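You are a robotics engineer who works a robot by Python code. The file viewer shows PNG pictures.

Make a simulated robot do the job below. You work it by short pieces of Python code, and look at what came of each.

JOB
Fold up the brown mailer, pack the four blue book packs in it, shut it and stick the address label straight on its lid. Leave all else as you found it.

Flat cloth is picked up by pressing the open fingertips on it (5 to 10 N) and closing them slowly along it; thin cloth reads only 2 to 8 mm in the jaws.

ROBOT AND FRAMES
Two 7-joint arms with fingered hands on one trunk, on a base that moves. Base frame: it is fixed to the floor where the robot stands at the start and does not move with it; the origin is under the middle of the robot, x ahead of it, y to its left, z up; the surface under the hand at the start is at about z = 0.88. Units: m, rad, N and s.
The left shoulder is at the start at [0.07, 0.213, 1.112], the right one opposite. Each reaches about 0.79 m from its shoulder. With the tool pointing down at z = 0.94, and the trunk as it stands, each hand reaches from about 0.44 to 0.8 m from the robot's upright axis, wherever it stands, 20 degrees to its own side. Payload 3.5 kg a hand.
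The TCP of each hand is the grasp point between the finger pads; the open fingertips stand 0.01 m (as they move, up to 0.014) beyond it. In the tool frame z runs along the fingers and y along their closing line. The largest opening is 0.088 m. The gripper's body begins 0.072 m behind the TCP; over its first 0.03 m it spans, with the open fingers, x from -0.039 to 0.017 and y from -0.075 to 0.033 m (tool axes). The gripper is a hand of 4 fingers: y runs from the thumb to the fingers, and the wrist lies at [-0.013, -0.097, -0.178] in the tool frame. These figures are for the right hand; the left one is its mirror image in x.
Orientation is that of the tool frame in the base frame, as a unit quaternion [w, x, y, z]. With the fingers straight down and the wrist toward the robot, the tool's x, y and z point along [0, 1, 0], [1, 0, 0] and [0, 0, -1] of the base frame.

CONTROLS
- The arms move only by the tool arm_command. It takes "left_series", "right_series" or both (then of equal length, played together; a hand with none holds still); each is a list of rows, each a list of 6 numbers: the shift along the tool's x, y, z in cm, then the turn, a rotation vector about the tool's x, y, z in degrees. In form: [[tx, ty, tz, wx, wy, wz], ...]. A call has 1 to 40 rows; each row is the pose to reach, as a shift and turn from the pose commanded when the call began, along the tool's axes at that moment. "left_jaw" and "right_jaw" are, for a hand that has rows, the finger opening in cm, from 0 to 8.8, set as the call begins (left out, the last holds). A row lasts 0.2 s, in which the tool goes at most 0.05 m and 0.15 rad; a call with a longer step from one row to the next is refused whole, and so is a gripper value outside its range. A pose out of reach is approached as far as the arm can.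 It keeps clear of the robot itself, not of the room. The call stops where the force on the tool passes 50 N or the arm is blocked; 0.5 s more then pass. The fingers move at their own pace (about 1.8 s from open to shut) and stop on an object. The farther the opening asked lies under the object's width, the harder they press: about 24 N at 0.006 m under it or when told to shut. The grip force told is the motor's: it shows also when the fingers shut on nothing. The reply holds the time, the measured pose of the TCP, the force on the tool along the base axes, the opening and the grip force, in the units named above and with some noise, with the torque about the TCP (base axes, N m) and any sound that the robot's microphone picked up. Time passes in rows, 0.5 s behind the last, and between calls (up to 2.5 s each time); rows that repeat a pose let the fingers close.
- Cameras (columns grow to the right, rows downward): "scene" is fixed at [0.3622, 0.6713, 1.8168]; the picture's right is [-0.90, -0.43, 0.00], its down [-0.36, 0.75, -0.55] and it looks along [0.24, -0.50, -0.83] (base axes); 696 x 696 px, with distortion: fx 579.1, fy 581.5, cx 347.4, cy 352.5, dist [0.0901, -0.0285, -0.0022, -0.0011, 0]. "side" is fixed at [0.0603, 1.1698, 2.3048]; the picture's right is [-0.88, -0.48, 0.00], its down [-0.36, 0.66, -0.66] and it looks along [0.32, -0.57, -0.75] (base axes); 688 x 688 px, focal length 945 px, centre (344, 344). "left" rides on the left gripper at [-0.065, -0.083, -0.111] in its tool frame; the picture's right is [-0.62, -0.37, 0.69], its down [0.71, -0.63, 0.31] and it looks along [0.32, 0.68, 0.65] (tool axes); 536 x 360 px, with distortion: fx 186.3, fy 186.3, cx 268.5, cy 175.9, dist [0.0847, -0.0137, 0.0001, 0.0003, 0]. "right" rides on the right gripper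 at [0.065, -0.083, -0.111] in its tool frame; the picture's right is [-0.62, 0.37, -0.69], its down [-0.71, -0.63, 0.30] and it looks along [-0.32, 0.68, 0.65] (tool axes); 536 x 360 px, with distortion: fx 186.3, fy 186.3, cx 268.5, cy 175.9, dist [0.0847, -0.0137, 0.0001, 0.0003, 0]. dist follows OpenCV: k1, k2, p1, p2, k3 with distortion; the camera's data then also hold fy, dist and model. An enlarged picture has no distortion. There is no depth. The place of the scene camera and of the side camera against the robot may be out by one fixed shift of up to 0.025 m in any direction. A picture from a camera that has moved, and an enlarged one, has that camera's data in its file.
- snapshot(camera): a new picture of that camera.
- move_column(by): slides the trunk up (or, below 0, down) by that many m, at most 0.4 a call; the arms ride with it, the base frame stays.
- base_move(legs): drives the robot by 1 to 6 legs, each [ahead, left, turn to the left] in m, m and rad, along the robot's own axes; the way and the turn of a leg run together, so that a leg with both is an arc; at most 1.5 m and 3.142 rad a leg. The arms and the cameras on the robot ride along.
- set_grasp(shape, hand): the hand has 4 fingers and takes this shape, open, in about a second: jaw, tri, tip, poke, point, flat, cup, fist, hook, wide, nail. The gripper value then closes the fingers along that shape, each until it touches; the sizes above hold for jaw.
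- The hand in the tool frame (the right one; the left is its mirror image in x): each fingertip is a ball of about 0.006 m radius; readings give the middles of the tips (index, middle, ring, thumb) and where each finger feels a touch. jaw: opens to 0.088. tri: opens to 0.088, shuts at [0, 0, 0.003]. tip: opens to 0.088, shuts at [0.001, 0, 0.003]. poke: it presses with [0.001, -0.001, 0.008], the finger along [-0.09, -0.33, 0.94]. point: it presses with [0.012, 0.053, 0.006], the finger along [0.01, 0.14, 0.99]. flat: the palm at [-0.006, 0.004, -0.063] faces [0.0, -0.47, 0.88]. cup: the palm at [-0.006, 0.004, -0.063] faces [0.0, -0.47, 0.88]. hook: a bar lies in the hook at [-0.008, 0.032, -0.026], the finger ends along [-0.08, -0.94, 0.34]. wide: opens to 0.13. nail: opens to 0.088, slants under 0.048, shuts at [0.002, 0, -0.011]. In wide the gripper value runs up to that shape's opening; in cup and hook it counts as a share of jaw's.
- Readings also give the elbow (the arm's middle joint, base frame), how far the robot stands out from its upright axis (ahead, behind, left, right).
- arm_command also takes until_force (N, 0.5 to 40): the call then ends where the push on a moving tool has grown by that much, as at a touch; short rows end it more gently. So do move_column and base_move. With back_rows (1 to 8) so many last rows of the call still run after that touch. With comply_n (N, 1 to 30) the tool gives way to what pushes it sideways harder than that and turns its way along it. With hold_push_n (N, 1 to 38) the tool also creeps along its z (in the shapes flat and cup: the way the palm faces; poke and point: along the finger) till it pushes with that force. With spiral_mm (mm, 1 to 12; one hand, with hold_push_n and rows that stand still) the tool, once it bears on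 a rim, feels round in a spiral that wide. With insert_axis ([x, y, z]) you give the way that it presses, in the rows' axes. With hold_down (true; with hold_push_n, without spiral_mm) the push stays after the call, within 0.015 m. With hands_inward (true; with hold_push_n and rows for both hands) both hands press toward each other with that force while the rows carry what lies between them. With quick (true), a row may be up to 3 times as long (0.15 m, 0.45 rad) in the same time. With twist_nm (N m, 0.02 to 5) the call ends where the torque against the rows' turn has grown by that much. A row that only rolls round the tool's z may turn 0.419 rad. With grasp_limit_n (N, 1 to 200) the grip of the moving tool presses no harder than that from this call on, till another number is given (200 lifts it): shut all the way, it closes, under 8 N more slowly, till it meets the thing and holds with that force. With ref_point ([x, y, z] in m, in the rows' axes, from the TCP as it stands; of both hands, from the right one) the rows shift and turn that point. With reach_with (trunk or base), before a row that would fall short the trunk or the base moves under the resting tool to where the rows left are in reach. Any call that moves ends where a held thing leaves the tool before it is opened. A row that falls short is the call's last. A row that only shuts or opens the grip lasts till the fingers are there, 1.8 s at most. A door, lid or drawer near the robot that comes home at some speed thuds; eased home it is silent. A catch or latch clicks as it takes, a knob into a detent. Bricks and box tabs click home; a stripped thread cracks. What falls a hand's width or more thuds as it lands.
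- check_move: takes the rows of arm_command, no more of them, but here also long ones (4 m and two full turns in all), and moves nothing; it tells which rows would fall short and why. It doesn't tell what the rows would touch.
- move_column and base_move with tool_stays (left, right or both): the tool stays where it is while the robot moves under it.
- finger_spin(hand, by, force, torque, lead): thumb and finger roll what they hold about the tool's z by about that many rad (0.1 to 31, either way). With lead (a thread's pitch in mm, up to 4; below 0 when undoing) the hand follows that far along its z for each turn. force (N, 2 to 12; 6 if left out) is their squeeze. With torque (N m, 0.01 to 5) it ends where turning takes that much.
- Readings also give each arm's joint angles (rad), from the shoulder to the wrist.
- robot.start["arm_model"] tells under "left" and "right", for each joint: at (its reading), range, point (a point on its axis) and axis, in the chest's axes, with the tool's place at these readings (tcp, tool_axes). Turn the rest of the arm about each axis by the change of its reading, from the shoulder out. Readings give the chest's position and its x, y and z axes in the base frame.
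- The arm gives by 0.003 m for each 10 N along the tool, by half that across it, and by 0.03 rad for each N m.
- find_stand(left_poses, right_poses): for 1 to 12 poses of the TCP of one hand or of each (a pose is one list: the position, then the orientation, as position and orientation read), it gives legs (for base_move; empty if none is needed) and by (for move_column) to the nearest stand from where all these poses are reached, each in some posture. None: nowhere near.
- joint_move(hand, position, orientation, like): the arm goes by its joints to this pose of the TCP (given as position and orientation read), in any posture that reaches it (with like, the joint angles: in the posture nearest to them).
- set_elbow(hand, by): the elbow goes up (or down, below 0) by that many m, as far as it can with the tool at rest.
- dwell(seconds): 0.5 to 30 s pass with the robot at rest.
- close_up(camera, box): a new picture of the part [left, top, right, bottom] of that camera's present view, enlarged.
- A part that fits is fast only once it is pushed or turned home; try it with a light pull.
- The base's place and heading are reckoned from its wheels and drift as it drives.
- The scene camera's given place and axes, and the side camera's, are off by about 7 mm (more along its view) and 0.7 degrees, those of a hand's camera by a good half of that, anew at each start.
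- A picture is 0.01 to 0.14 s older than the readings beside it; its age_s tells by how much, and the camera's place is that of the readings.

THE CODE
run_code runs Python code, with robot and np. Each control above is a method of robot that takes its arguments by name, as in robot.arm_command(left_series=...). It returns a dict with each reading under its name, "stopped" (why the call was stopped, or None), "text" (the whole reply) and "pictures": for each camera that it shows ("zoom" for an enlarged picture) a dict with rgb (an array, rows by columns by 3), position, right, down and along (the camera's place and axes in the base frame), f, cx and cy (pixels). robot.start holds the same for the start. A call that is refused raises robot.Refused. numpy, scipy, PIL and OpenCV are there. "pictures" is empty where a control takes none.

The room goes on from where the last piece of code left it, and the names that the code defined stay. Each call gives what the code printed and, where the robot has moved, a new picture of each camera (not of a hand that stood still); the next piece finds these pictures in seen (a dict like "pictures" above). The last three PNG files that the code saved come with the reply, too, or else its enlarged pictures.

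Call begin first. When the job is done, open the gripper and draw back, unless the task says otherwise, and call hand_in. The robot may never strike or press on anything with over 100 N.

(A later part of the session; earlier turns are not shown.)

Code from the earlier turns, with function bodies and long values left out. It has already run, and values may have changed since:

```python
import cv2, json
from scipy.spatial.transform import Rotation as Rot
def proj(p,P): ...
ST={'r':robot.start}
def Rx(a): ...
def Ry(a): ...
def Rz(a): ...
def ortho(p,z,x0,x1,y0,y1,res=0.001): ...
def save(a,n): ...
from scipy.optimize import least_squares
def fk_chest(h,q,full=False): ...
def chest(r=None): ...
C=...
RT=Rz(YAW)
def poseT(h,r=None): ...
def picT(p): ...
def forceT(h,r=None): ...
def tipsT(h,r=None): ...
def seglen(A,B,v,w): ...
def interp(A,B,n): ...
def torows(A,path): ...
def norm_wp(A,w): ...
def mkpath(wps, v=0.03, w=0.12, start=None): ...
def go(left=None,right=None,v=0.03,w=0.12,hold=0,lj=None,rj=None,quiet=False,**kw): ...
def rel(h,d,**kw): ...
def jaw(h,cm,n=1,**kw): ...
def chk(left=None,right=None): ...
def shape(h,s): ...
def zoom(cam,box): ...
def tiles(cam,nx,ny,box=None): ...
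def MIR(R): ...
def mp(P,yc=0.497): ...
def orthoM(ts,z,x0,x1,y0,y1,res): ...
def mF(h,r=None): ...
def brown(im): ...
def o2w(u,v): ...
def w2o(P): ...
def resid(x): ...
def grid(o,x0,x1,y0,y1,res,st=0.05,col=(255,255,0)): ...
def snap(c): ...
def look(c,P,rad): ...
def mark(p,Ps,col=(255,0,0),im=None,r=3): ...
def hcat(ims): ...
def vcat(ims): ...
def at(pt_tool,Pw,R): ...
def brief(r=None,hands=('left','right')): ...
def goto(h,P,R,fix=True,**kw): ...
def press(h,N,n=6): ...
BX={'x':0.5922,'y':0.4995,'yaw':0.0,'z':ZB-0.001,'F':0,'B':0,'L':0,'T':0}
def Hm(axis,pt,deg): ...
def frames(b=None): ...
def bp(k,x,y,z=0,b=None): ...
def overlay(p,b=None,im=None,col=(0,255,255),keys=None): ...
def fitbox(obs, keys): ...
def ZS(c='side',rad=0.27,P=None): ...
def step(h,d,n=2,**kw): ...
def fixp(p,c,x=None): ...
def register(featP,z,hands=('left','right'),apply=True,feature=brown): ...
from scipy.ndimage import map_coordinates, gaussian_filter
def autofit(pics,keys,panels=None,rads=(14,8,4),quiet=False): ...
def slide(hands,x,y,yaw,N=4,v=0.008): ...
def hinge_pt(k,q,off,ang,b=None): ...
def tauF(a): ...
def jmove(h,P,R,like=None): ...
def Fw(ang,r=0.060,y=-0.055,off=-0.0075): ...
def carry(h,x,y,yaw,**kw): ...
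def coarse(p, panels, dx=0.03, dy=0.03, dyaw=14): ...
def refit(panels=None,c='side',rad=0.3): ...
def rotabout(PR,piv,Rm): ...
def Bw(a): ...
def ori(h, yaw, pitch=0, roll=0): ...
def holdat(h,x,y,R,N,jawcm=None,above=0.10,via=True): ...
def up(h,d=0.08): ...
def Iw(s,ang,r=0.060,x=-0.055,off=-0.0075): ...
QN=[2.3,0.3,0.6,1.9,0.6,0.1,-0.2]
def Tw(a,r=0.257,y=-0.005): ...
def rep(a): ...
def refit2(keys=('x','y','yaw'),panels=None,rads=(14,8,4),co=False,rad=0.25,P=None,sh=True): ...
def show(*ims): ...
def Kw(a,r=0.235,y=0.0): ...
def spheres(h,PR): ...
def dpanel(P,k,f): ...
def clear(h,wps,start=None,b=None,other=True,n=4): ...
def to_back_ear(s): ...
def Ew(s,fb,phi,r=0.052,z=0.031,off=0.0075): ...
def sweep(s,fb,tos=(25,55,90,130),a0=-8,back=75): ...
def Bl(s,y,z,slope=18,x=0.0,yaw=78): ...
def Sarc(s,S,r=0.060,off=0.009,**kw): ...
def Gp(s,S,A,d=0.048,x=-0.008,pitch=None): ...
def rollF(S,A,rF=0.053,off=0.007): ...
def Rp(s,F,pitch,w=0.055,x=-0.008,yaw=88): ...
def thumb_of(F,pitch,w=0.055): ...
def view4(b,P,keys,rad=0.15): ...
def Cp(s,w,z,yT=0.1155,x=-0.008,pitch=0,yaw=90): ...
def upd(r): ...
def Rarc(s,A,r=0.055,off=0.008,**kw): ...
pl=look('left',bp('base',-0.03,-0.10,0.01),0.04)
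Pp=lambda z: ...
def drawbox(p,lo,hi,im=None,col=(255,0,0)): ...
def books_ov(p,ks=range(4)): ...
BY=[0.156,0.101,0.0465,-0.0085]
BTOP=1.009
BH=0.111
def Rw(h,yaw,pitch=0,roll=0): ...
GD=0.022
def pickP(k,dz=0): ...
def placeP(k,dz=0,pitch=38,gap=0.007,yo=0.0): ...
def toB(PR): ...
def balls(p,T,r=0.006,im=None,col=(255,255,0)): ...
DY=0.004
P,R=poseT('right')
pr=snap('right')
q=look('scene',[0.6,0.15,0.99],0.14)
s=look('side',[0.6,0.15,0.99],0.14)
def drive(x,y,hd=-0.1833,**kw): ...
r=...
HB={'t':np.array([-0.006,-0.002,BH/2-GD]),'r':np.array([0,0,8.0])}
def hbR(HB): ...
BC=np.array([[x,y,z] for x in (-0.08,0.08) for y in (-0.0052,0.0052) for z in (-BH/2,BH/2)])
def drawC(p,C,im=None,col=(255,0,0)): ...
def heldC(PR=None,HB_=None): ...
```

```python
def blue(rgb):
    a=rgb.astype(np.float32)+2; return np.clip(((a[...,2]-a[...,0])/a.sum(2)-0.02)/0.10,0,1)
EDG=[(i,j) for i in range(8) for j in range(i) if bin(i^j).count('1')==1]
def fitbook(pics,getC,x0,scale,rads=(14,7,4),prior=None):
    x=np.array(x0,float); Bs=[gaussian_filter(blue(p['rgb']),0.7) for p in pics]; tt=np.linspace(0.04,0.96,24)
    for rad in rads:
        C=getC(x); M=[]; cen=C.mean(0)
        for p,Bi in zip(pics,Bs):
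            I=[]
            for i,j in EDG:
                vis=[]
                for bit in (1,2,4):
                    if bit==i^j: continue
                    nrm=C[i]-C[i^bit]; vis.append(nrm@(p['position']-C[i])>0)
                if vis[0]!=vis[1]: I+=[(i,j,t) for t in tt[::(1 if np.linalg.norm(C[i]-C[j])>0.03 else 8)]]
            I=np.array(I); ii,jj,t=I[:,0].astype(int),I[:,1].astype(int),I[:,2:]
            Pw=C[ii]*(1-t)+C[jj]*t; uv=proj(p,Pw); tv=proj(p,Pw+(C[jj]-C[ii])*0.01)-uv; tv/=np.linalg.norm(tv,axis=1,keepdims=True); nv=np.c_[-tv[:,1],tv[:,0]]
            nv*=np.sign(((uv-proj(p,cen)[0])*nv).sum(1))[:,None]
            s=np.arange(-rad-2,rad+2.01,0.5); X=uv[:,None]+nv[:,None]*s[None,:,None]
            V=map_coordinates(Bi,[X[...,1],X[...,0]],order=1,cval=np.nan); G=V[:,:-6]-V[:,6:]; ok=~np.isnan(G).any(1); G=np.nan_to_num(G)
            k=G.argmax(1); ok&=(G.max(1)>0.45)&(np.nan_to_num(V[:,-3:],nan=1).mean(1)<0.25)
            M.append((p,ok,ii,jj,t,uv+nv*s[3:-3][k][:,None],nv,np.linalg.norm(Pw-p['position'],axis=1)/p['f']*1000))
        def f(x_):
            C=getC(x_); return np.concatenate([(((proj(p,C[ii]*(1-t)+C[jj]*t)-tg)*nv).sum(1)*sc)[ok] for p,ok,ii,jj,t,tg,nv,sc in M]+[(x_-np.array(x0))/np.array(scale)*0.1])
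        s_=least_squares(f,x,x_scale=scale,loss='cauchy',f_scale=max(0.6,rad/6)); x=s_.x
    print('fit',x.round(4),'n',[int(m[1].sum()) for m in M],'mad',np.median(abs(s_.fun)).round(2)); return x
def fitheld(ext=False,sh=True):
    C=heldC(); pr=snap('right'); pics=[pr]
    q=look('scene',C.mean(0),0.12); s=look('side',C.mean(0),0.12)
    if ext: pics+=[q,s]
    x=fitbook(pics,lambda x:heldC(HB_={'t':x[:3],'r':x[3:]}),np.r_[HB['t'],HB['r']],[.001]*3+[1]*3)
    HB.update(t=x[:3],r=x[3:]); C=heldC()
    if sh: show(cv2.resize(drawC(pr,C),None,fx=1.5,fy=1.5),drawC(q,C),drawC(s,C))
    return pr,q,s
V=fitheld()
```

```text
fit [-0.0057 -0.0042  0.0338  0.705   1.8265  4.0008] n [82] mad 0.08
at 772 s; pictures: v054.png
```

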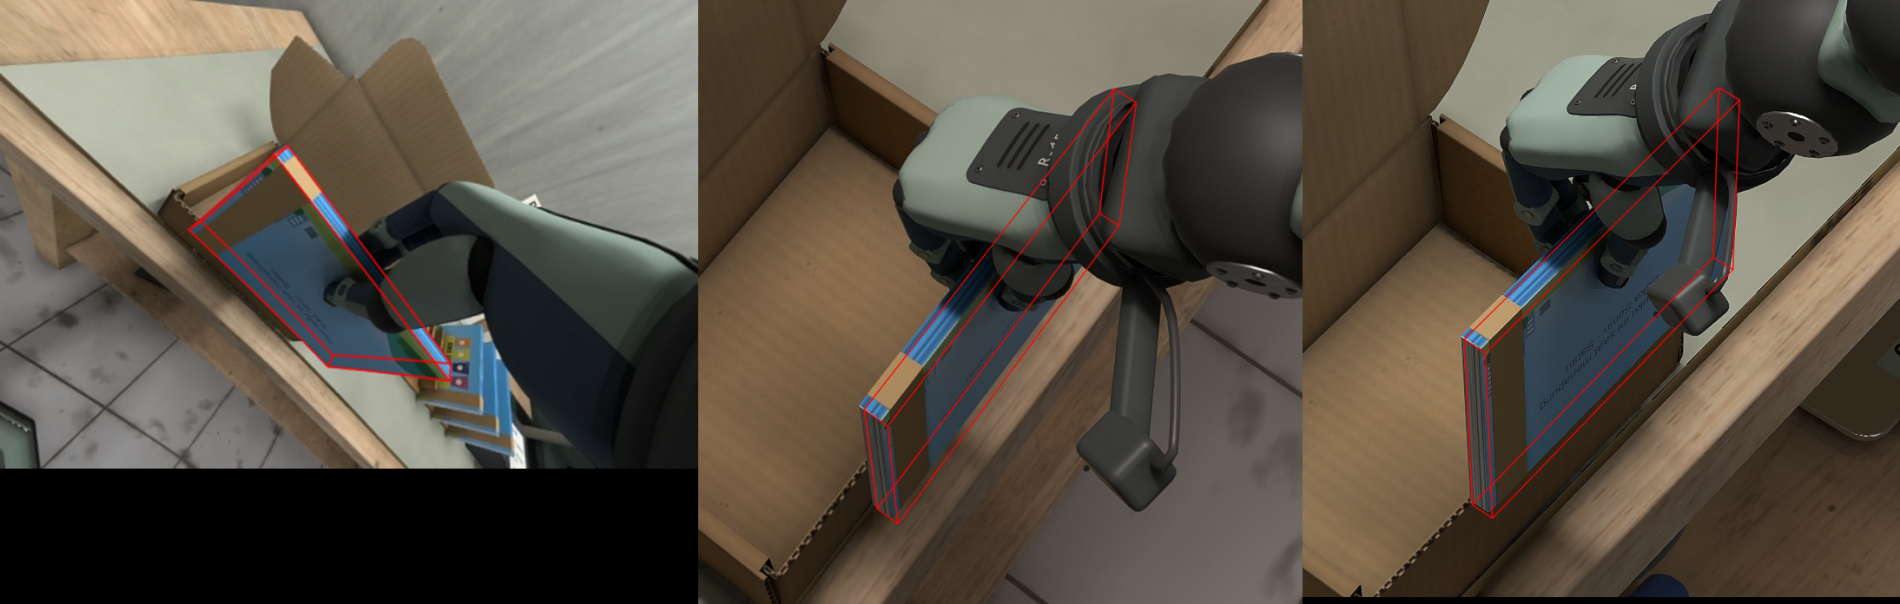

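```python
TH=0.0104
def placeP(k,dz=0,pitch=38,gap=0.007,yo=0.0,dx=0):
    Rb=ori('right',0,pitch); a=np.radians(pitch)
    e=bp('base',0.0677-gap-0.0052*np.cos(a)+dx,yo,0.001+TH*k+0.0052*np.sin(a)+dz)
    cen=e-Rb[:,2]*BH/2; R=Rb@hbR(HB).T
    return (cen-R@HB['t'],R)
Wp=[placeP(0,0.125,pitch=20,dx=-0.06),placeP(0,0.10,dx=-0.02)]
r=chk(right=Wp+[placeP(0)])
```

```text
every row is in reach
right fingertips at the last pose, as now bent (base frame): [[0.599, 0.412, 0.969], [0.596, 0.397, 0.969], [0.592, 0.384, 0.973], [0.584, 0.407, 0.96]]
at 772 s; pictures: scene, side
```

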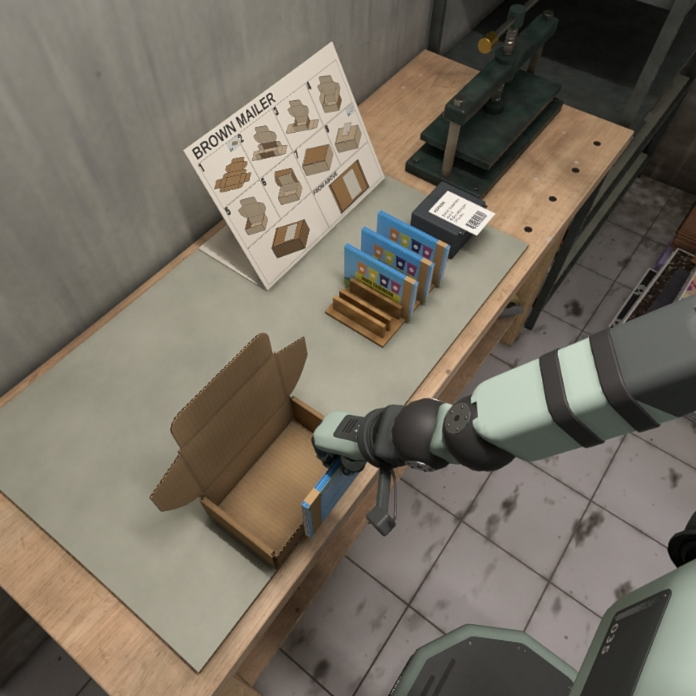

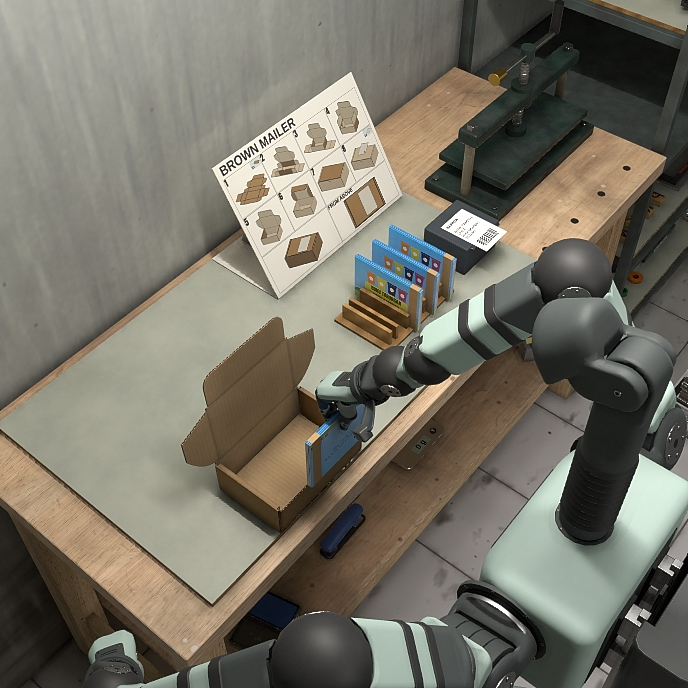

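```python
r=go(right=Wp,v=0.02,w=0.08)
r=go(right=[placeP(0,0.04,dx=-0.008)],v=0.012,hold=2)
pr,q,s=fitheld(sh=False); C=heldC(); print(C-bp('base',0,0))
ks=['base','F','B','Sl','Sr','L']
show(cv2.resize(drawC(pr,C,overlay(pr,keys=ks)),None,fx=1.5,fy=1.5),drawC(q,C,overlay(q,keys=ks)),drawC(s,C,overlay(s,keys=ks)))
```

```text
R [0.4869 0.5104 1.0697] z [ 0.62 -0.02 -0.78] y [0.78 0.08 0.62] F [-0.1  0.6 -1.3] w 0.0 20.3 jaw q [ 2.22 -0.28  0.69  1.99  1.22  0.86  0.75] {'touch': [[0.0059, 0.0018, 0.0048], [-0.0104, 0.002, 0.0028], [-0.0239, -0.0005, 0.0006], [-0.001, -0.0085, 0.0033]]}
R [0.501  0.5071 1.0103] z [ 0.63 -0.02 -0.78] y [0.78 0.08 0.62] Fm [-0.5  0.2 -1.3] w 0.0 19.8 jaw q [ 1.99 -0.26  0.63  1.84  1.25  1.    0.72] {'touch': [[0.0043, 0.0023, 0.0037], [-0.0117, 0.0012, 0.0028], [-0.0235, -0.0004, 0.0011], [-0.0007, -0.0076, 0.0026]]}
fit [-0.0075 -0.0051  0.032   1.6376  0.7876  6.0655] n [79] mad 0.18
[[-0.0252 -0.0822  0.1288]
 [ 0.042  -0.0828  0.0404]
 [-0.017  -0.0825  0.1351]
 [ 0.0502 -0.0831  0.0467]
 [-0.0213  0.0778  0.1306]
 [ 0.0459  0.0771  0.0423]
 [-0.013   0.0775  0.1369]
 [ 0.0542  0.0769  0.0486]]
at 776 s; pictures: scene, right, side, v055.png
```

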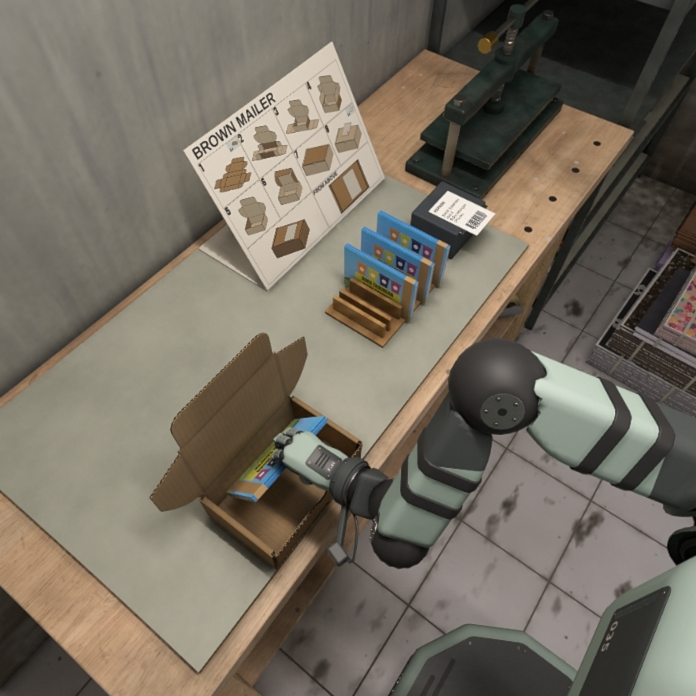

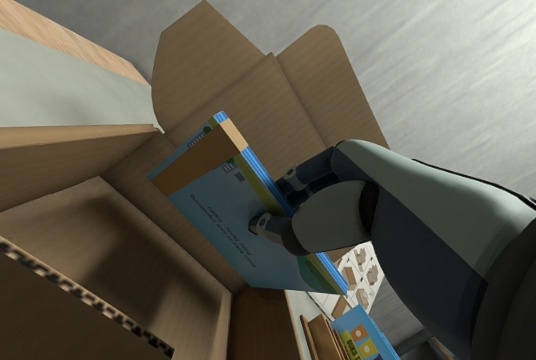

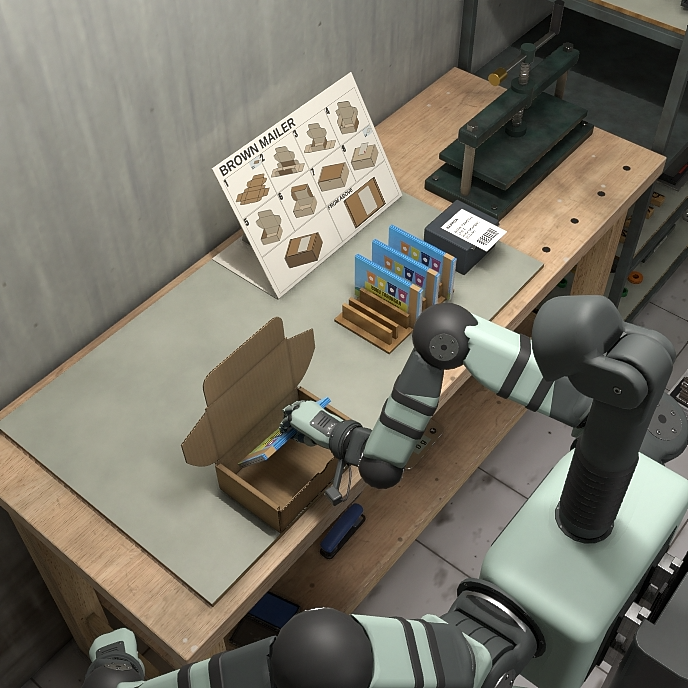

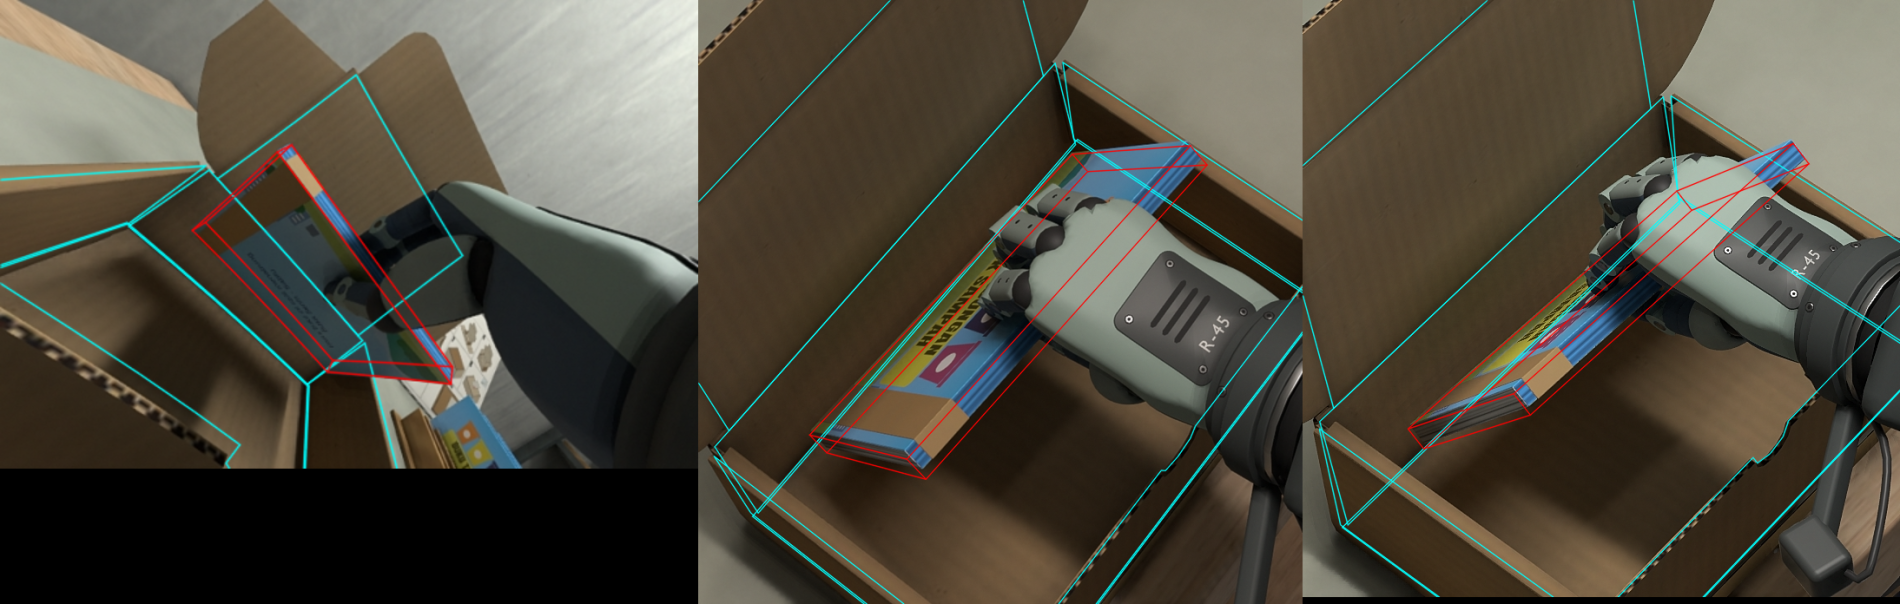

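```python
YO=0.004
r=go(right=[placeP(0,0.015,yo=YO)],v=0.008,until_force=3,hold=2)
if not r['stopped']: r=go(right=[placeP(0,-0.004,yo=YO)],v=0.003,until_force=2,hold=2)
pr,q,s=fitheld(sh=False); C=heldC(); print(C-bp('base',0,0))
q=look('scene',bp('base',-0.03,0,0.06),0.11); s=look('side',bp('base',-0.03,0,0.06),0.11)
show(cv2.resize(drawC(pr,C),None,fx=1.5,fy=1.5),q['rgb'],s['rgb'])
```

```text
R [0.5066 0.5143 0.9844] z [ 0.63 -0.01 -0.77] y [0.77 0.11 0.63] Fm [ 0.1  0.2 -0.9] w 0.0 19.9 jaw q [ 1.88 -0.19  0.66  1.77  1.17  1.11  0.53] {'touch': [[0.0049, 0.0021, 0.0041], [-0.0103, 0.0011, 0.0031], [-0.0237, -0.0012, 0.0012], [-0.0011, -0.0077, 0.002]]}
R [0.5076 0.513  0.9682] z [ 0.64 -0.   -0.77] y [0.77 0.12 0.63] F [ 0.3 -0.6 -1.1] w 0.0 20.5 jaw q [ 1.83 -0.21  0.63  1.72  1.15  1.14  0.52] {'touch': [[0.0047, 0.0023, 0.0037], [-0.0098, 0.0005, 0.0034], [-0.0237, -0.0005, 0.0015], [-0.0009, -0.0074, 0.0027]]}
  > stopped in row 8 (right hand): the force on the tool changed by as much as was asked; the commanded pose now lies on the row's line, as far along as the tool got
fit [-0.0055 -0.0026  0.0301 -5.0952  2.6115  4.2651] n [24] mad 0.21
[[-0.0157 -0.0767  0.0851]
 [ 0.0623 -0.0717  0.0062]
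 [-0.0083 -0.0763  0.0924]
 [ 0.0696 -0.0713  0.0135]
 [-0.025   0.0831  0.086 ]
 [ 0.0529  0.0881  0.0071]
 [-0.0176  0.0834  0.0934]
 [ 0.0603  0.0884  0.0144]]
at 780 s; pictures: scene, right, side, v056.png
```

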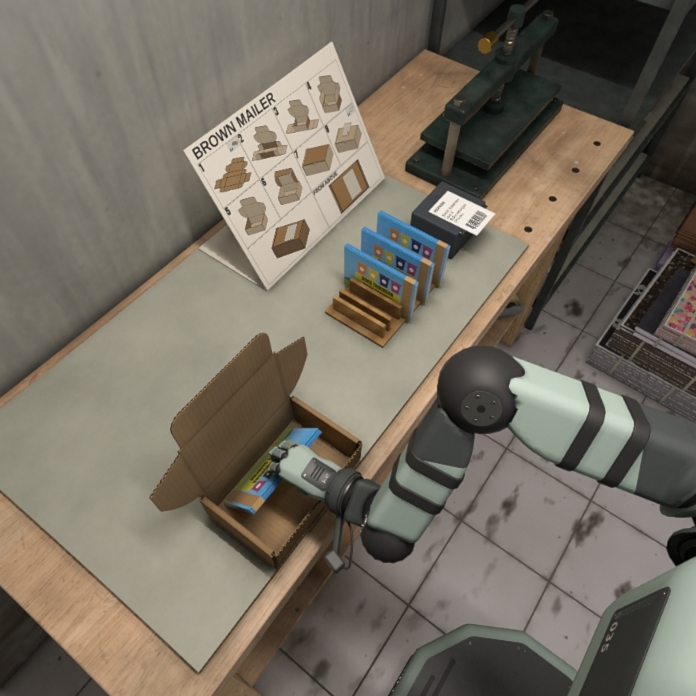

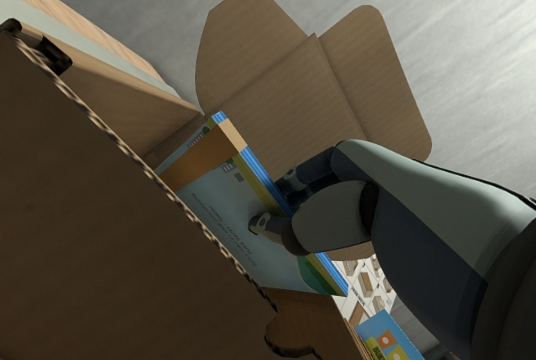

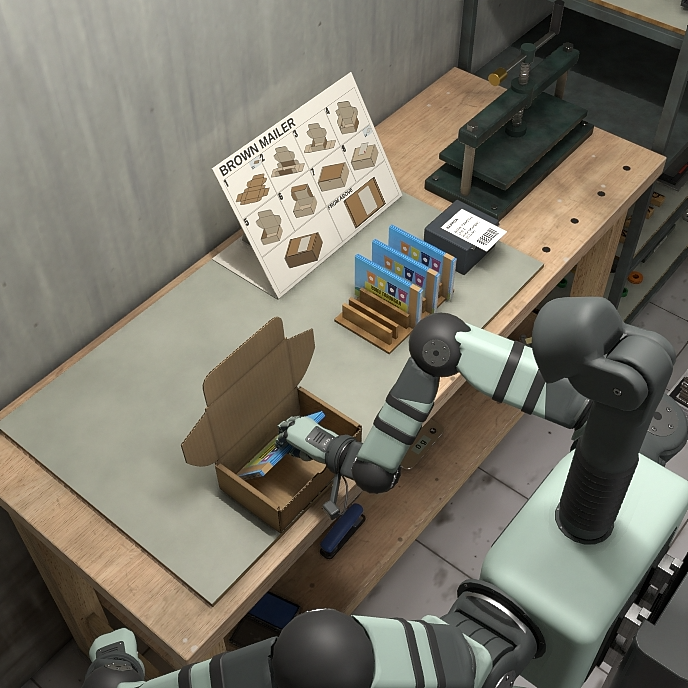

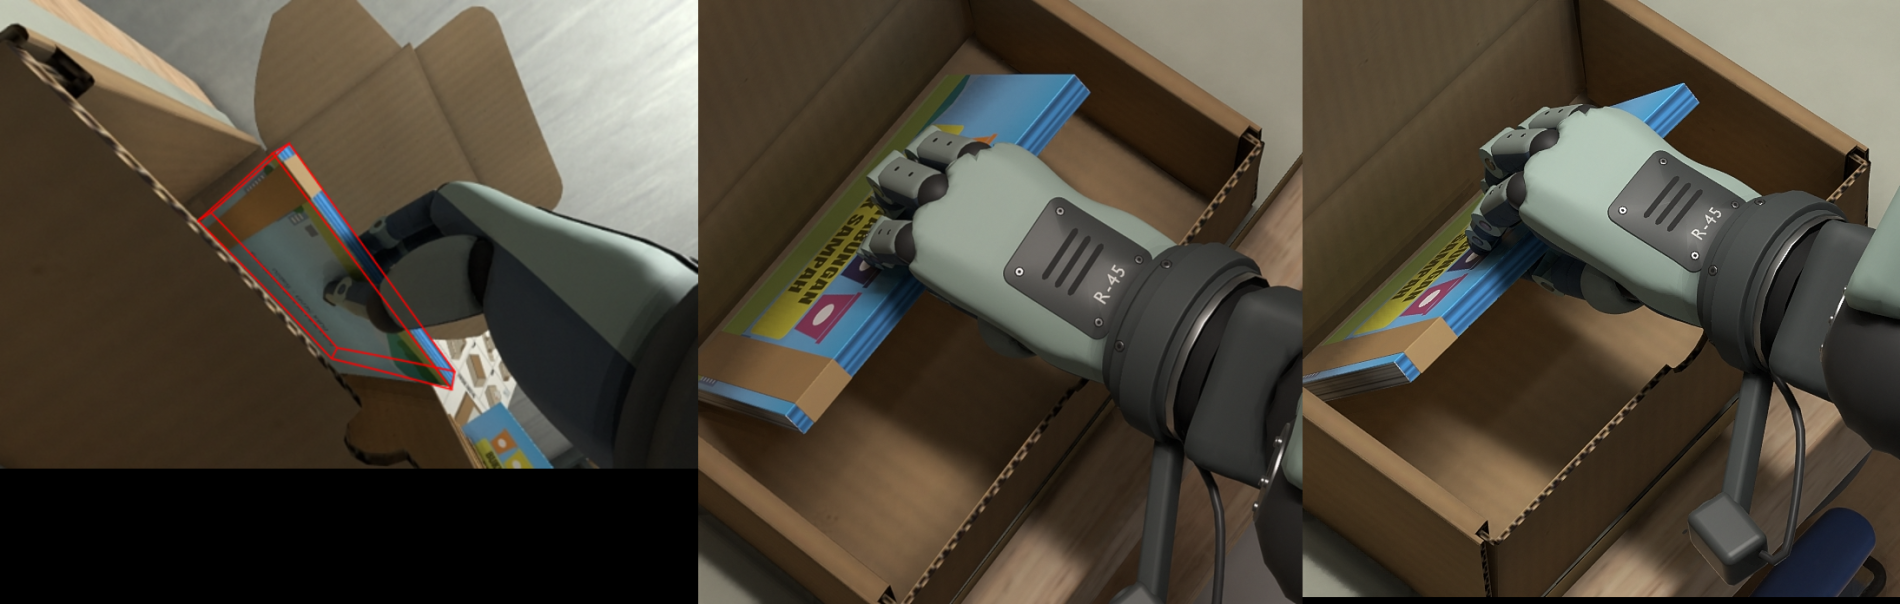

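```python
def pivot(PR,pt,deg):
    ax=Rz(BX['yaw'])@np.array([0,-1,0.]); M=Rot.from_rotvec(ax*np.radians(deg)).as_matrix()
    return (pt+M@(PR[0]-pt),M@PR[1])
from scipy.spatial.transform import Rotation as Rot
def release(k,extra=6):
    PR=poseT('right'); pt=bp('base',0.054,0,0.001+TH*k)
    r=go(right=[pivot(PR,pt,extra)],v=0.004,w=0.04,until_force=3,hold=2)
    r=jaw('right',2.2,n=2)
    P,R=poseT('right')
    r=go(right=[(P-R[:,2]*0.04,R)],v=0.004,until_force=4)
    P,R=poseT('right')
    r=go(right=[(P+[-0.01,0,0.06],R)],v=0.02,hold=2)
release(0)
q=look('scene',bp('base',0,0,0.03),0.13); s=look('side',bp('base',0,0,0.03),0.13)
show(q['rgb'],s['rgb'])
```

```text
R [0.5019 0.513  0.962 ] z [ 0.72 -0.   -0.7 ] y [0.69 0.11 0.71] Fm [ 0.4  0.3 -0.3] w 0.0 19.9 jaw q [ 1.61 -0.1   0.82  1.64  1.48  1.42  0.58] {'touch': [[0.0027, 0.0018, 0.004], [-0.0065, 0.001, 0.0042], [-0.0228, -0.0004, 0.0007], [-0.0011, -0.0079, 0.0028]]}
R [0.5018 0.5128 0.9619] z [ 0.72 -0.   -0.7 ] y [0.69 0.11 0.71] Fm [-0.4  0.2 -0.2] w 0.0266 0.0 jaw q [ 1.61 -0.1   0.82  1.64  1.48  1.42  0.58] {'touch': [None, None, None, [-0.0001, -0.0152, 0.0014]]}
R [0.4724 0.5121 0.9908] z [ 0.72 -0.   -0.7 ] y [0.69 0.11 0.71] F [ 0.1 -0.2 -0.3] w 0.0235 0.0 jaw q [ 1.41  0.24  1.28  1.87  1.32  1.69 -0.07] 
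R [0.4619 0.5137 1.0486] z [ 0.72 -0.   -0.7 ] y [0.69 0.11 0.71] Fm [-0.3 -0.1  0.2] w 0.0235 0.0 jaw q [ 1.32  0.38  1.59  2.06  1.16  1.7  -0.53]
at 788 s; pictures: scene, right, side, v057.png
```

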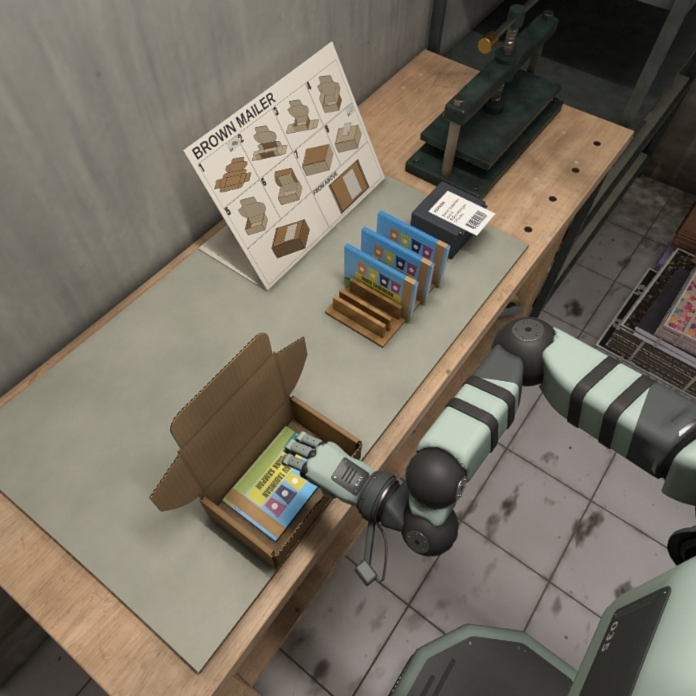

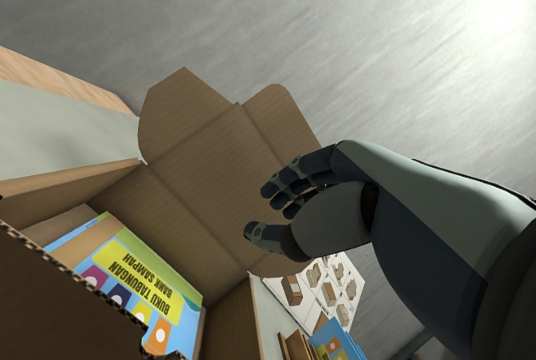

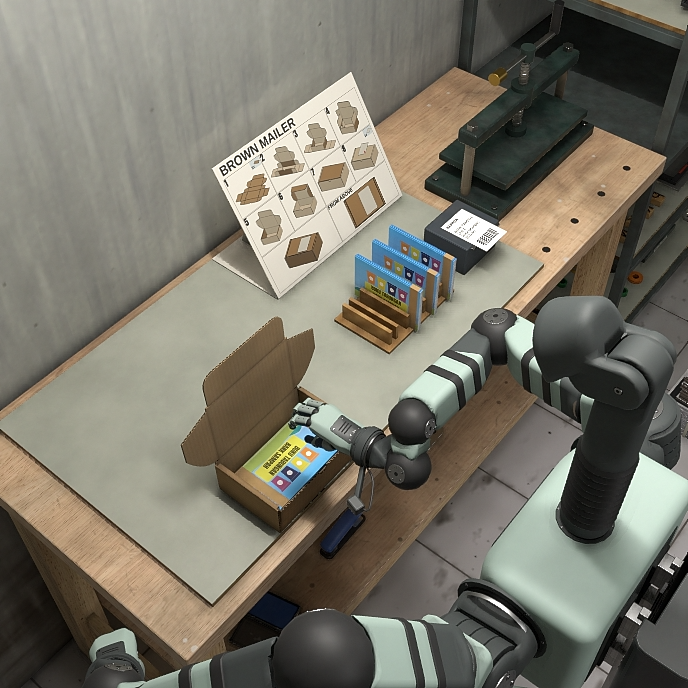

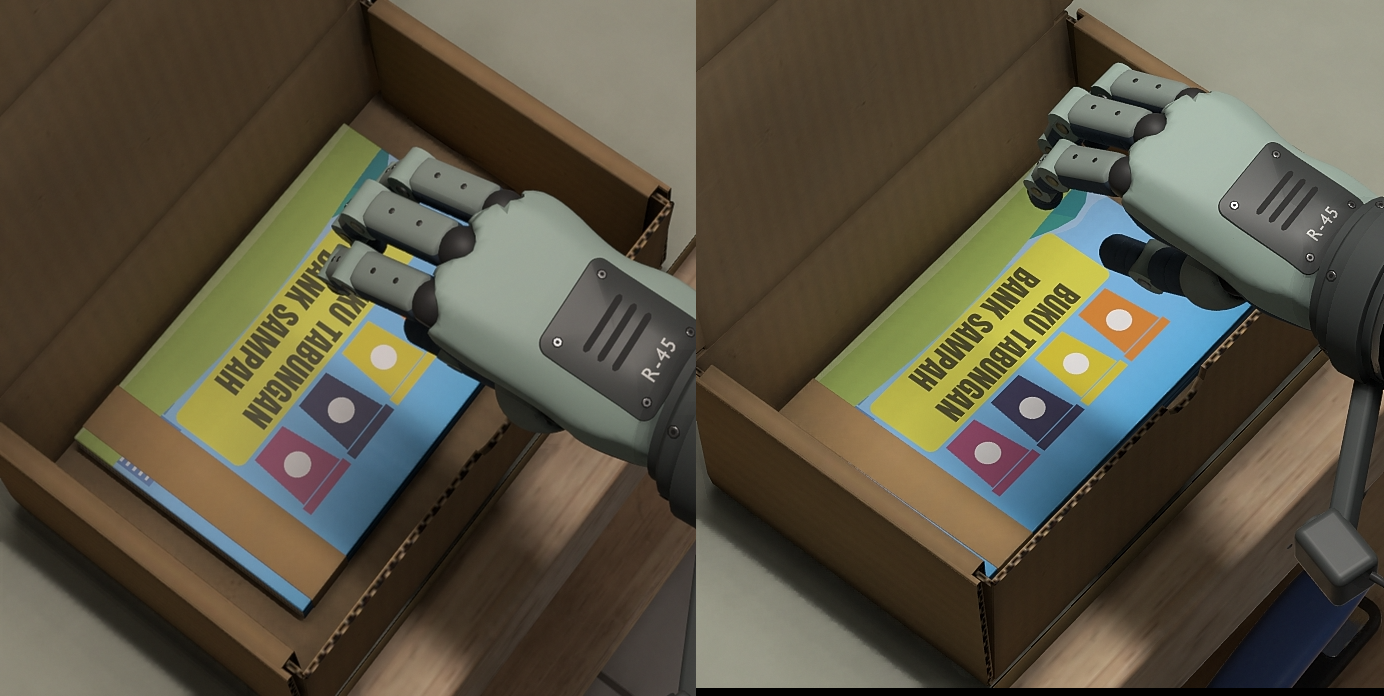

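```python
def lyingC(x,k):
    Rb=Rz(BX['yaw']+x[2]); C=BC[:,[2,0,1]]   # z(short)->x, x(long)->y, y(thick)->z
    return C@Rb.T+bp('base',x[0],x[1],0.001+TH*k+0.0052)
r=go(right=[(np.array([0.47,0.42,1.10]),Rw('right',20,10)),(np.array([0.45,0.38,1.11]),Rw('right',60,0))],rj=2.8)
q=look('scene',bp('base',0,0,0.03),0.13); s=look('side',bp('base',0,0,0.03),0.13)
x=fitbook([q,s],lambda x:lyingC(x,0),[0.006,0,0],[.001,.001,1],rads=(20,8,4))
show(drawC(q,lyingC(x,0),overlay(q,keys=['F','B','Sl','Sr'])),drawC(s,lyingC(x,0),overlay(s,keys=['F','B','Sl','Sr']))); print(ST['r']['right_elbow'],QN)
```

```text
R [0.4493 0.378  1.1115] z [ 0.01  0.01 -1.  ] y [0.5  0.87 0.01] F [ 1.  -0.2  0. ] w 0.028 0.1 jaw q [ 1.74  0.86  1.78  1.7   1.23 -0.24 -1.64] 
fit [0.0137 0.0015 0.1688] n [64, 44] mad 0.29
[0.2356, 0.0689, 1.2781] [2.3, 0.3, 0.6, 1.9, 0.6, 0.1, -0.2]
at 791 s; pictures: scene, right, side, v058.png
```

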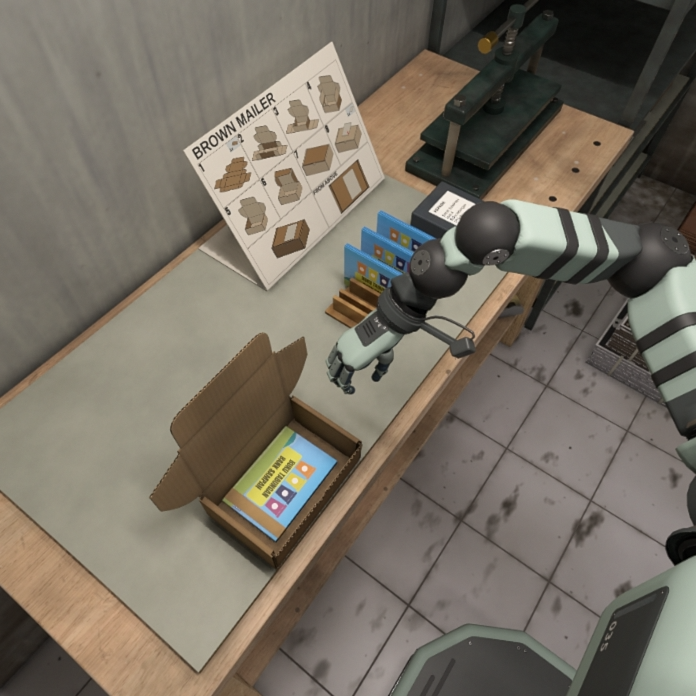

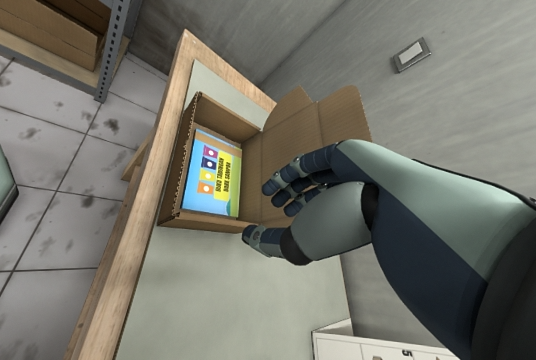

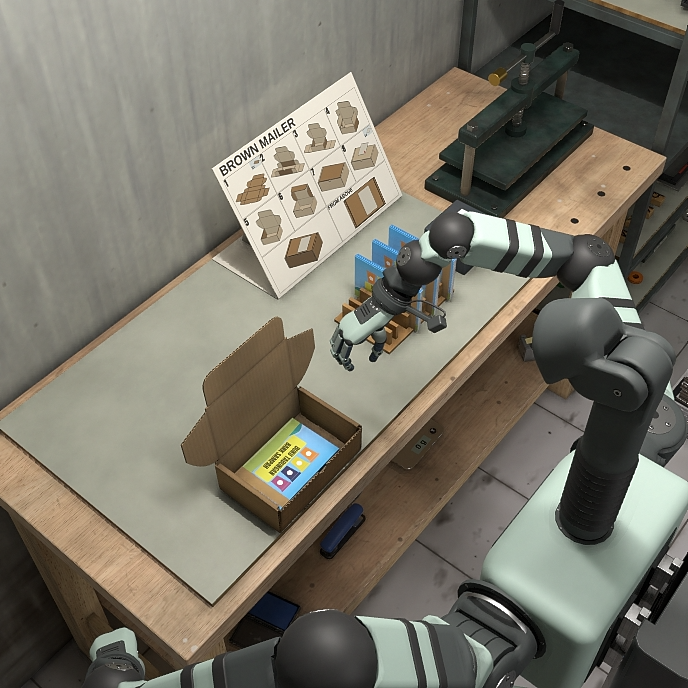

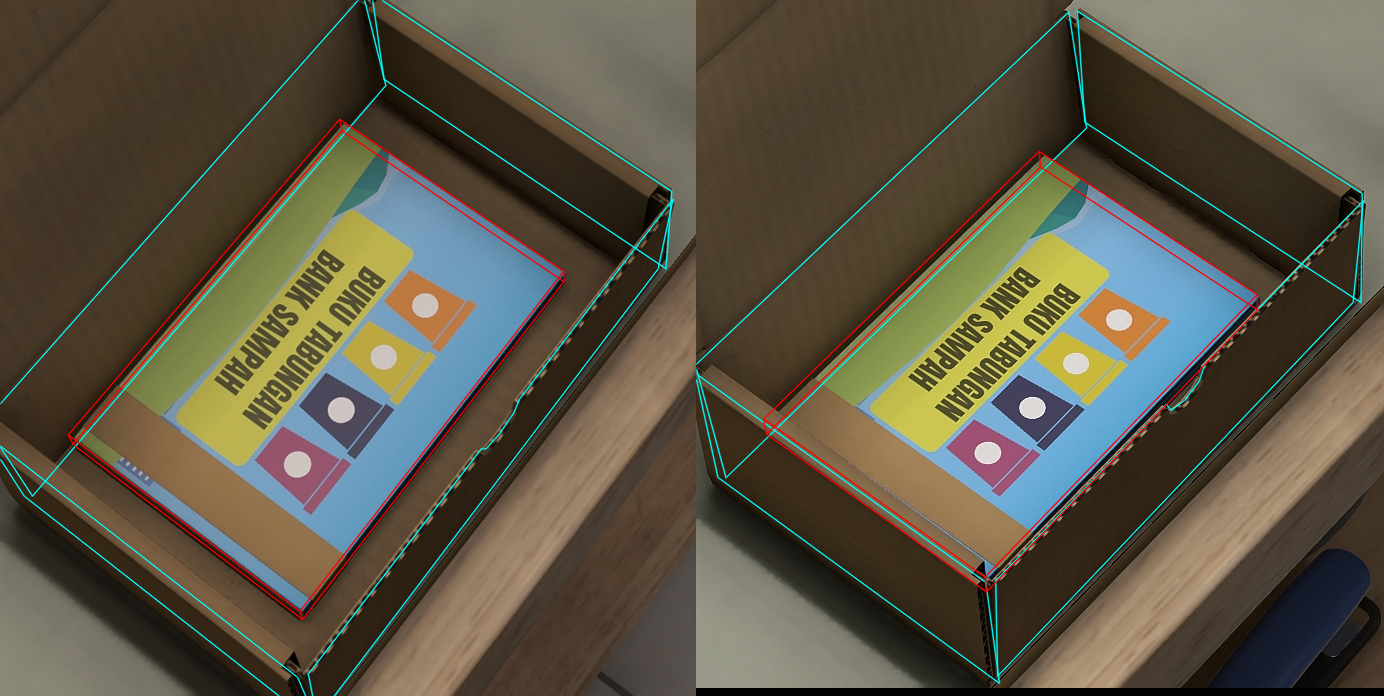

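```python
def standC(x,k):
    return BC@Rx(x[2]).T+np.array([0.603+x[0],BY[k]+x[1],BTOP-BH/2])
def pick_a(k):
    drive(0.018,0.292 if k<3 else 0.26)
    P,R=pickP(k,0.09); r=go(right=[(P+[0,DY,0],R)],rj=2.8,quiet=True)
    P,R=pickP(k,0.045); r=goto('right',P+[0,DY,0],R)
    pr=snap('right'); x=fitbook([pr],lambda x:standC([x[0],x[1],0],k),[0,DY],[.001,.001],rads=(8,4,3))
    return pr,x
def pick_b(k,x):
    P,R=pickP(k); P=P+[x[0],x[1]+0.002,0]
    r=go(right=[(P+[0,0,0.035],R)],quiet=True)
    r=go(right=[(P,R)],v=0.008,until_force=3,hold=2)
    assert not r['stopped']
    r=jaw('right',0,n=4,grasp_limit_n=5)
    fy=mF('right')[1]
    if abs(fy)>1.2:
        P,R=poseT('right'); r=go(right=[(P+[0,0.002*np.sign(fy),0],R)],hold=2)
    r=jaw('right',0,n=3,grasp_limit_n=20)
    P,R=poseT('right')
    r=go(right=[(P+[0,0,0.012],R)],v=0.004,hold=2,until_force=5)
    assert not r['stopped']
    r=go(right=[(P+[0,0,0.06],R)],v=0.008,hold=3)
    HB.update(t=np.array([-0.006,-0.004,0.033]),r=np.array([1,1,5.]))
r=upd(robot.set_elbow(hand='right',by=0.2)); brief(r,('right',)); print(r['right_elbow'])
pr,x=pick_a(1)
show(cv2.resize(drawC(pr,standC([x[0],x[1],0],1)),None,fx=1.9,fy=1.9))
```

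```text
R [0.4473 0.3784 1.1115] z [ 0.  0. -1.] y [0.5  0.87 0.  ] F [ 0.7 -1.  -0.4] w 0.028 0.0 jaw q [ 2.59  0.28  0.04  1.81 -0.38 -0.48 -0.96] 
[0.2181, 0.2, 1.4641]
base [0.0176 0.2896 0.    ] -0.177 None
R [0.5966 0.1066 1.0322] z [ 0.  0. -1.] y [-0.  1.  0.] F [ 0.9 -0.1 -0.3] w 0.028 0.1 jaw q [ 2.02  0.35  0.17  1.07 -0.64 -1.   -1.26] 
fit [-0.0009  0.0084] n [59] mad 0.4
at 800 s; pictures: scene, right, left, side, v059.png
```

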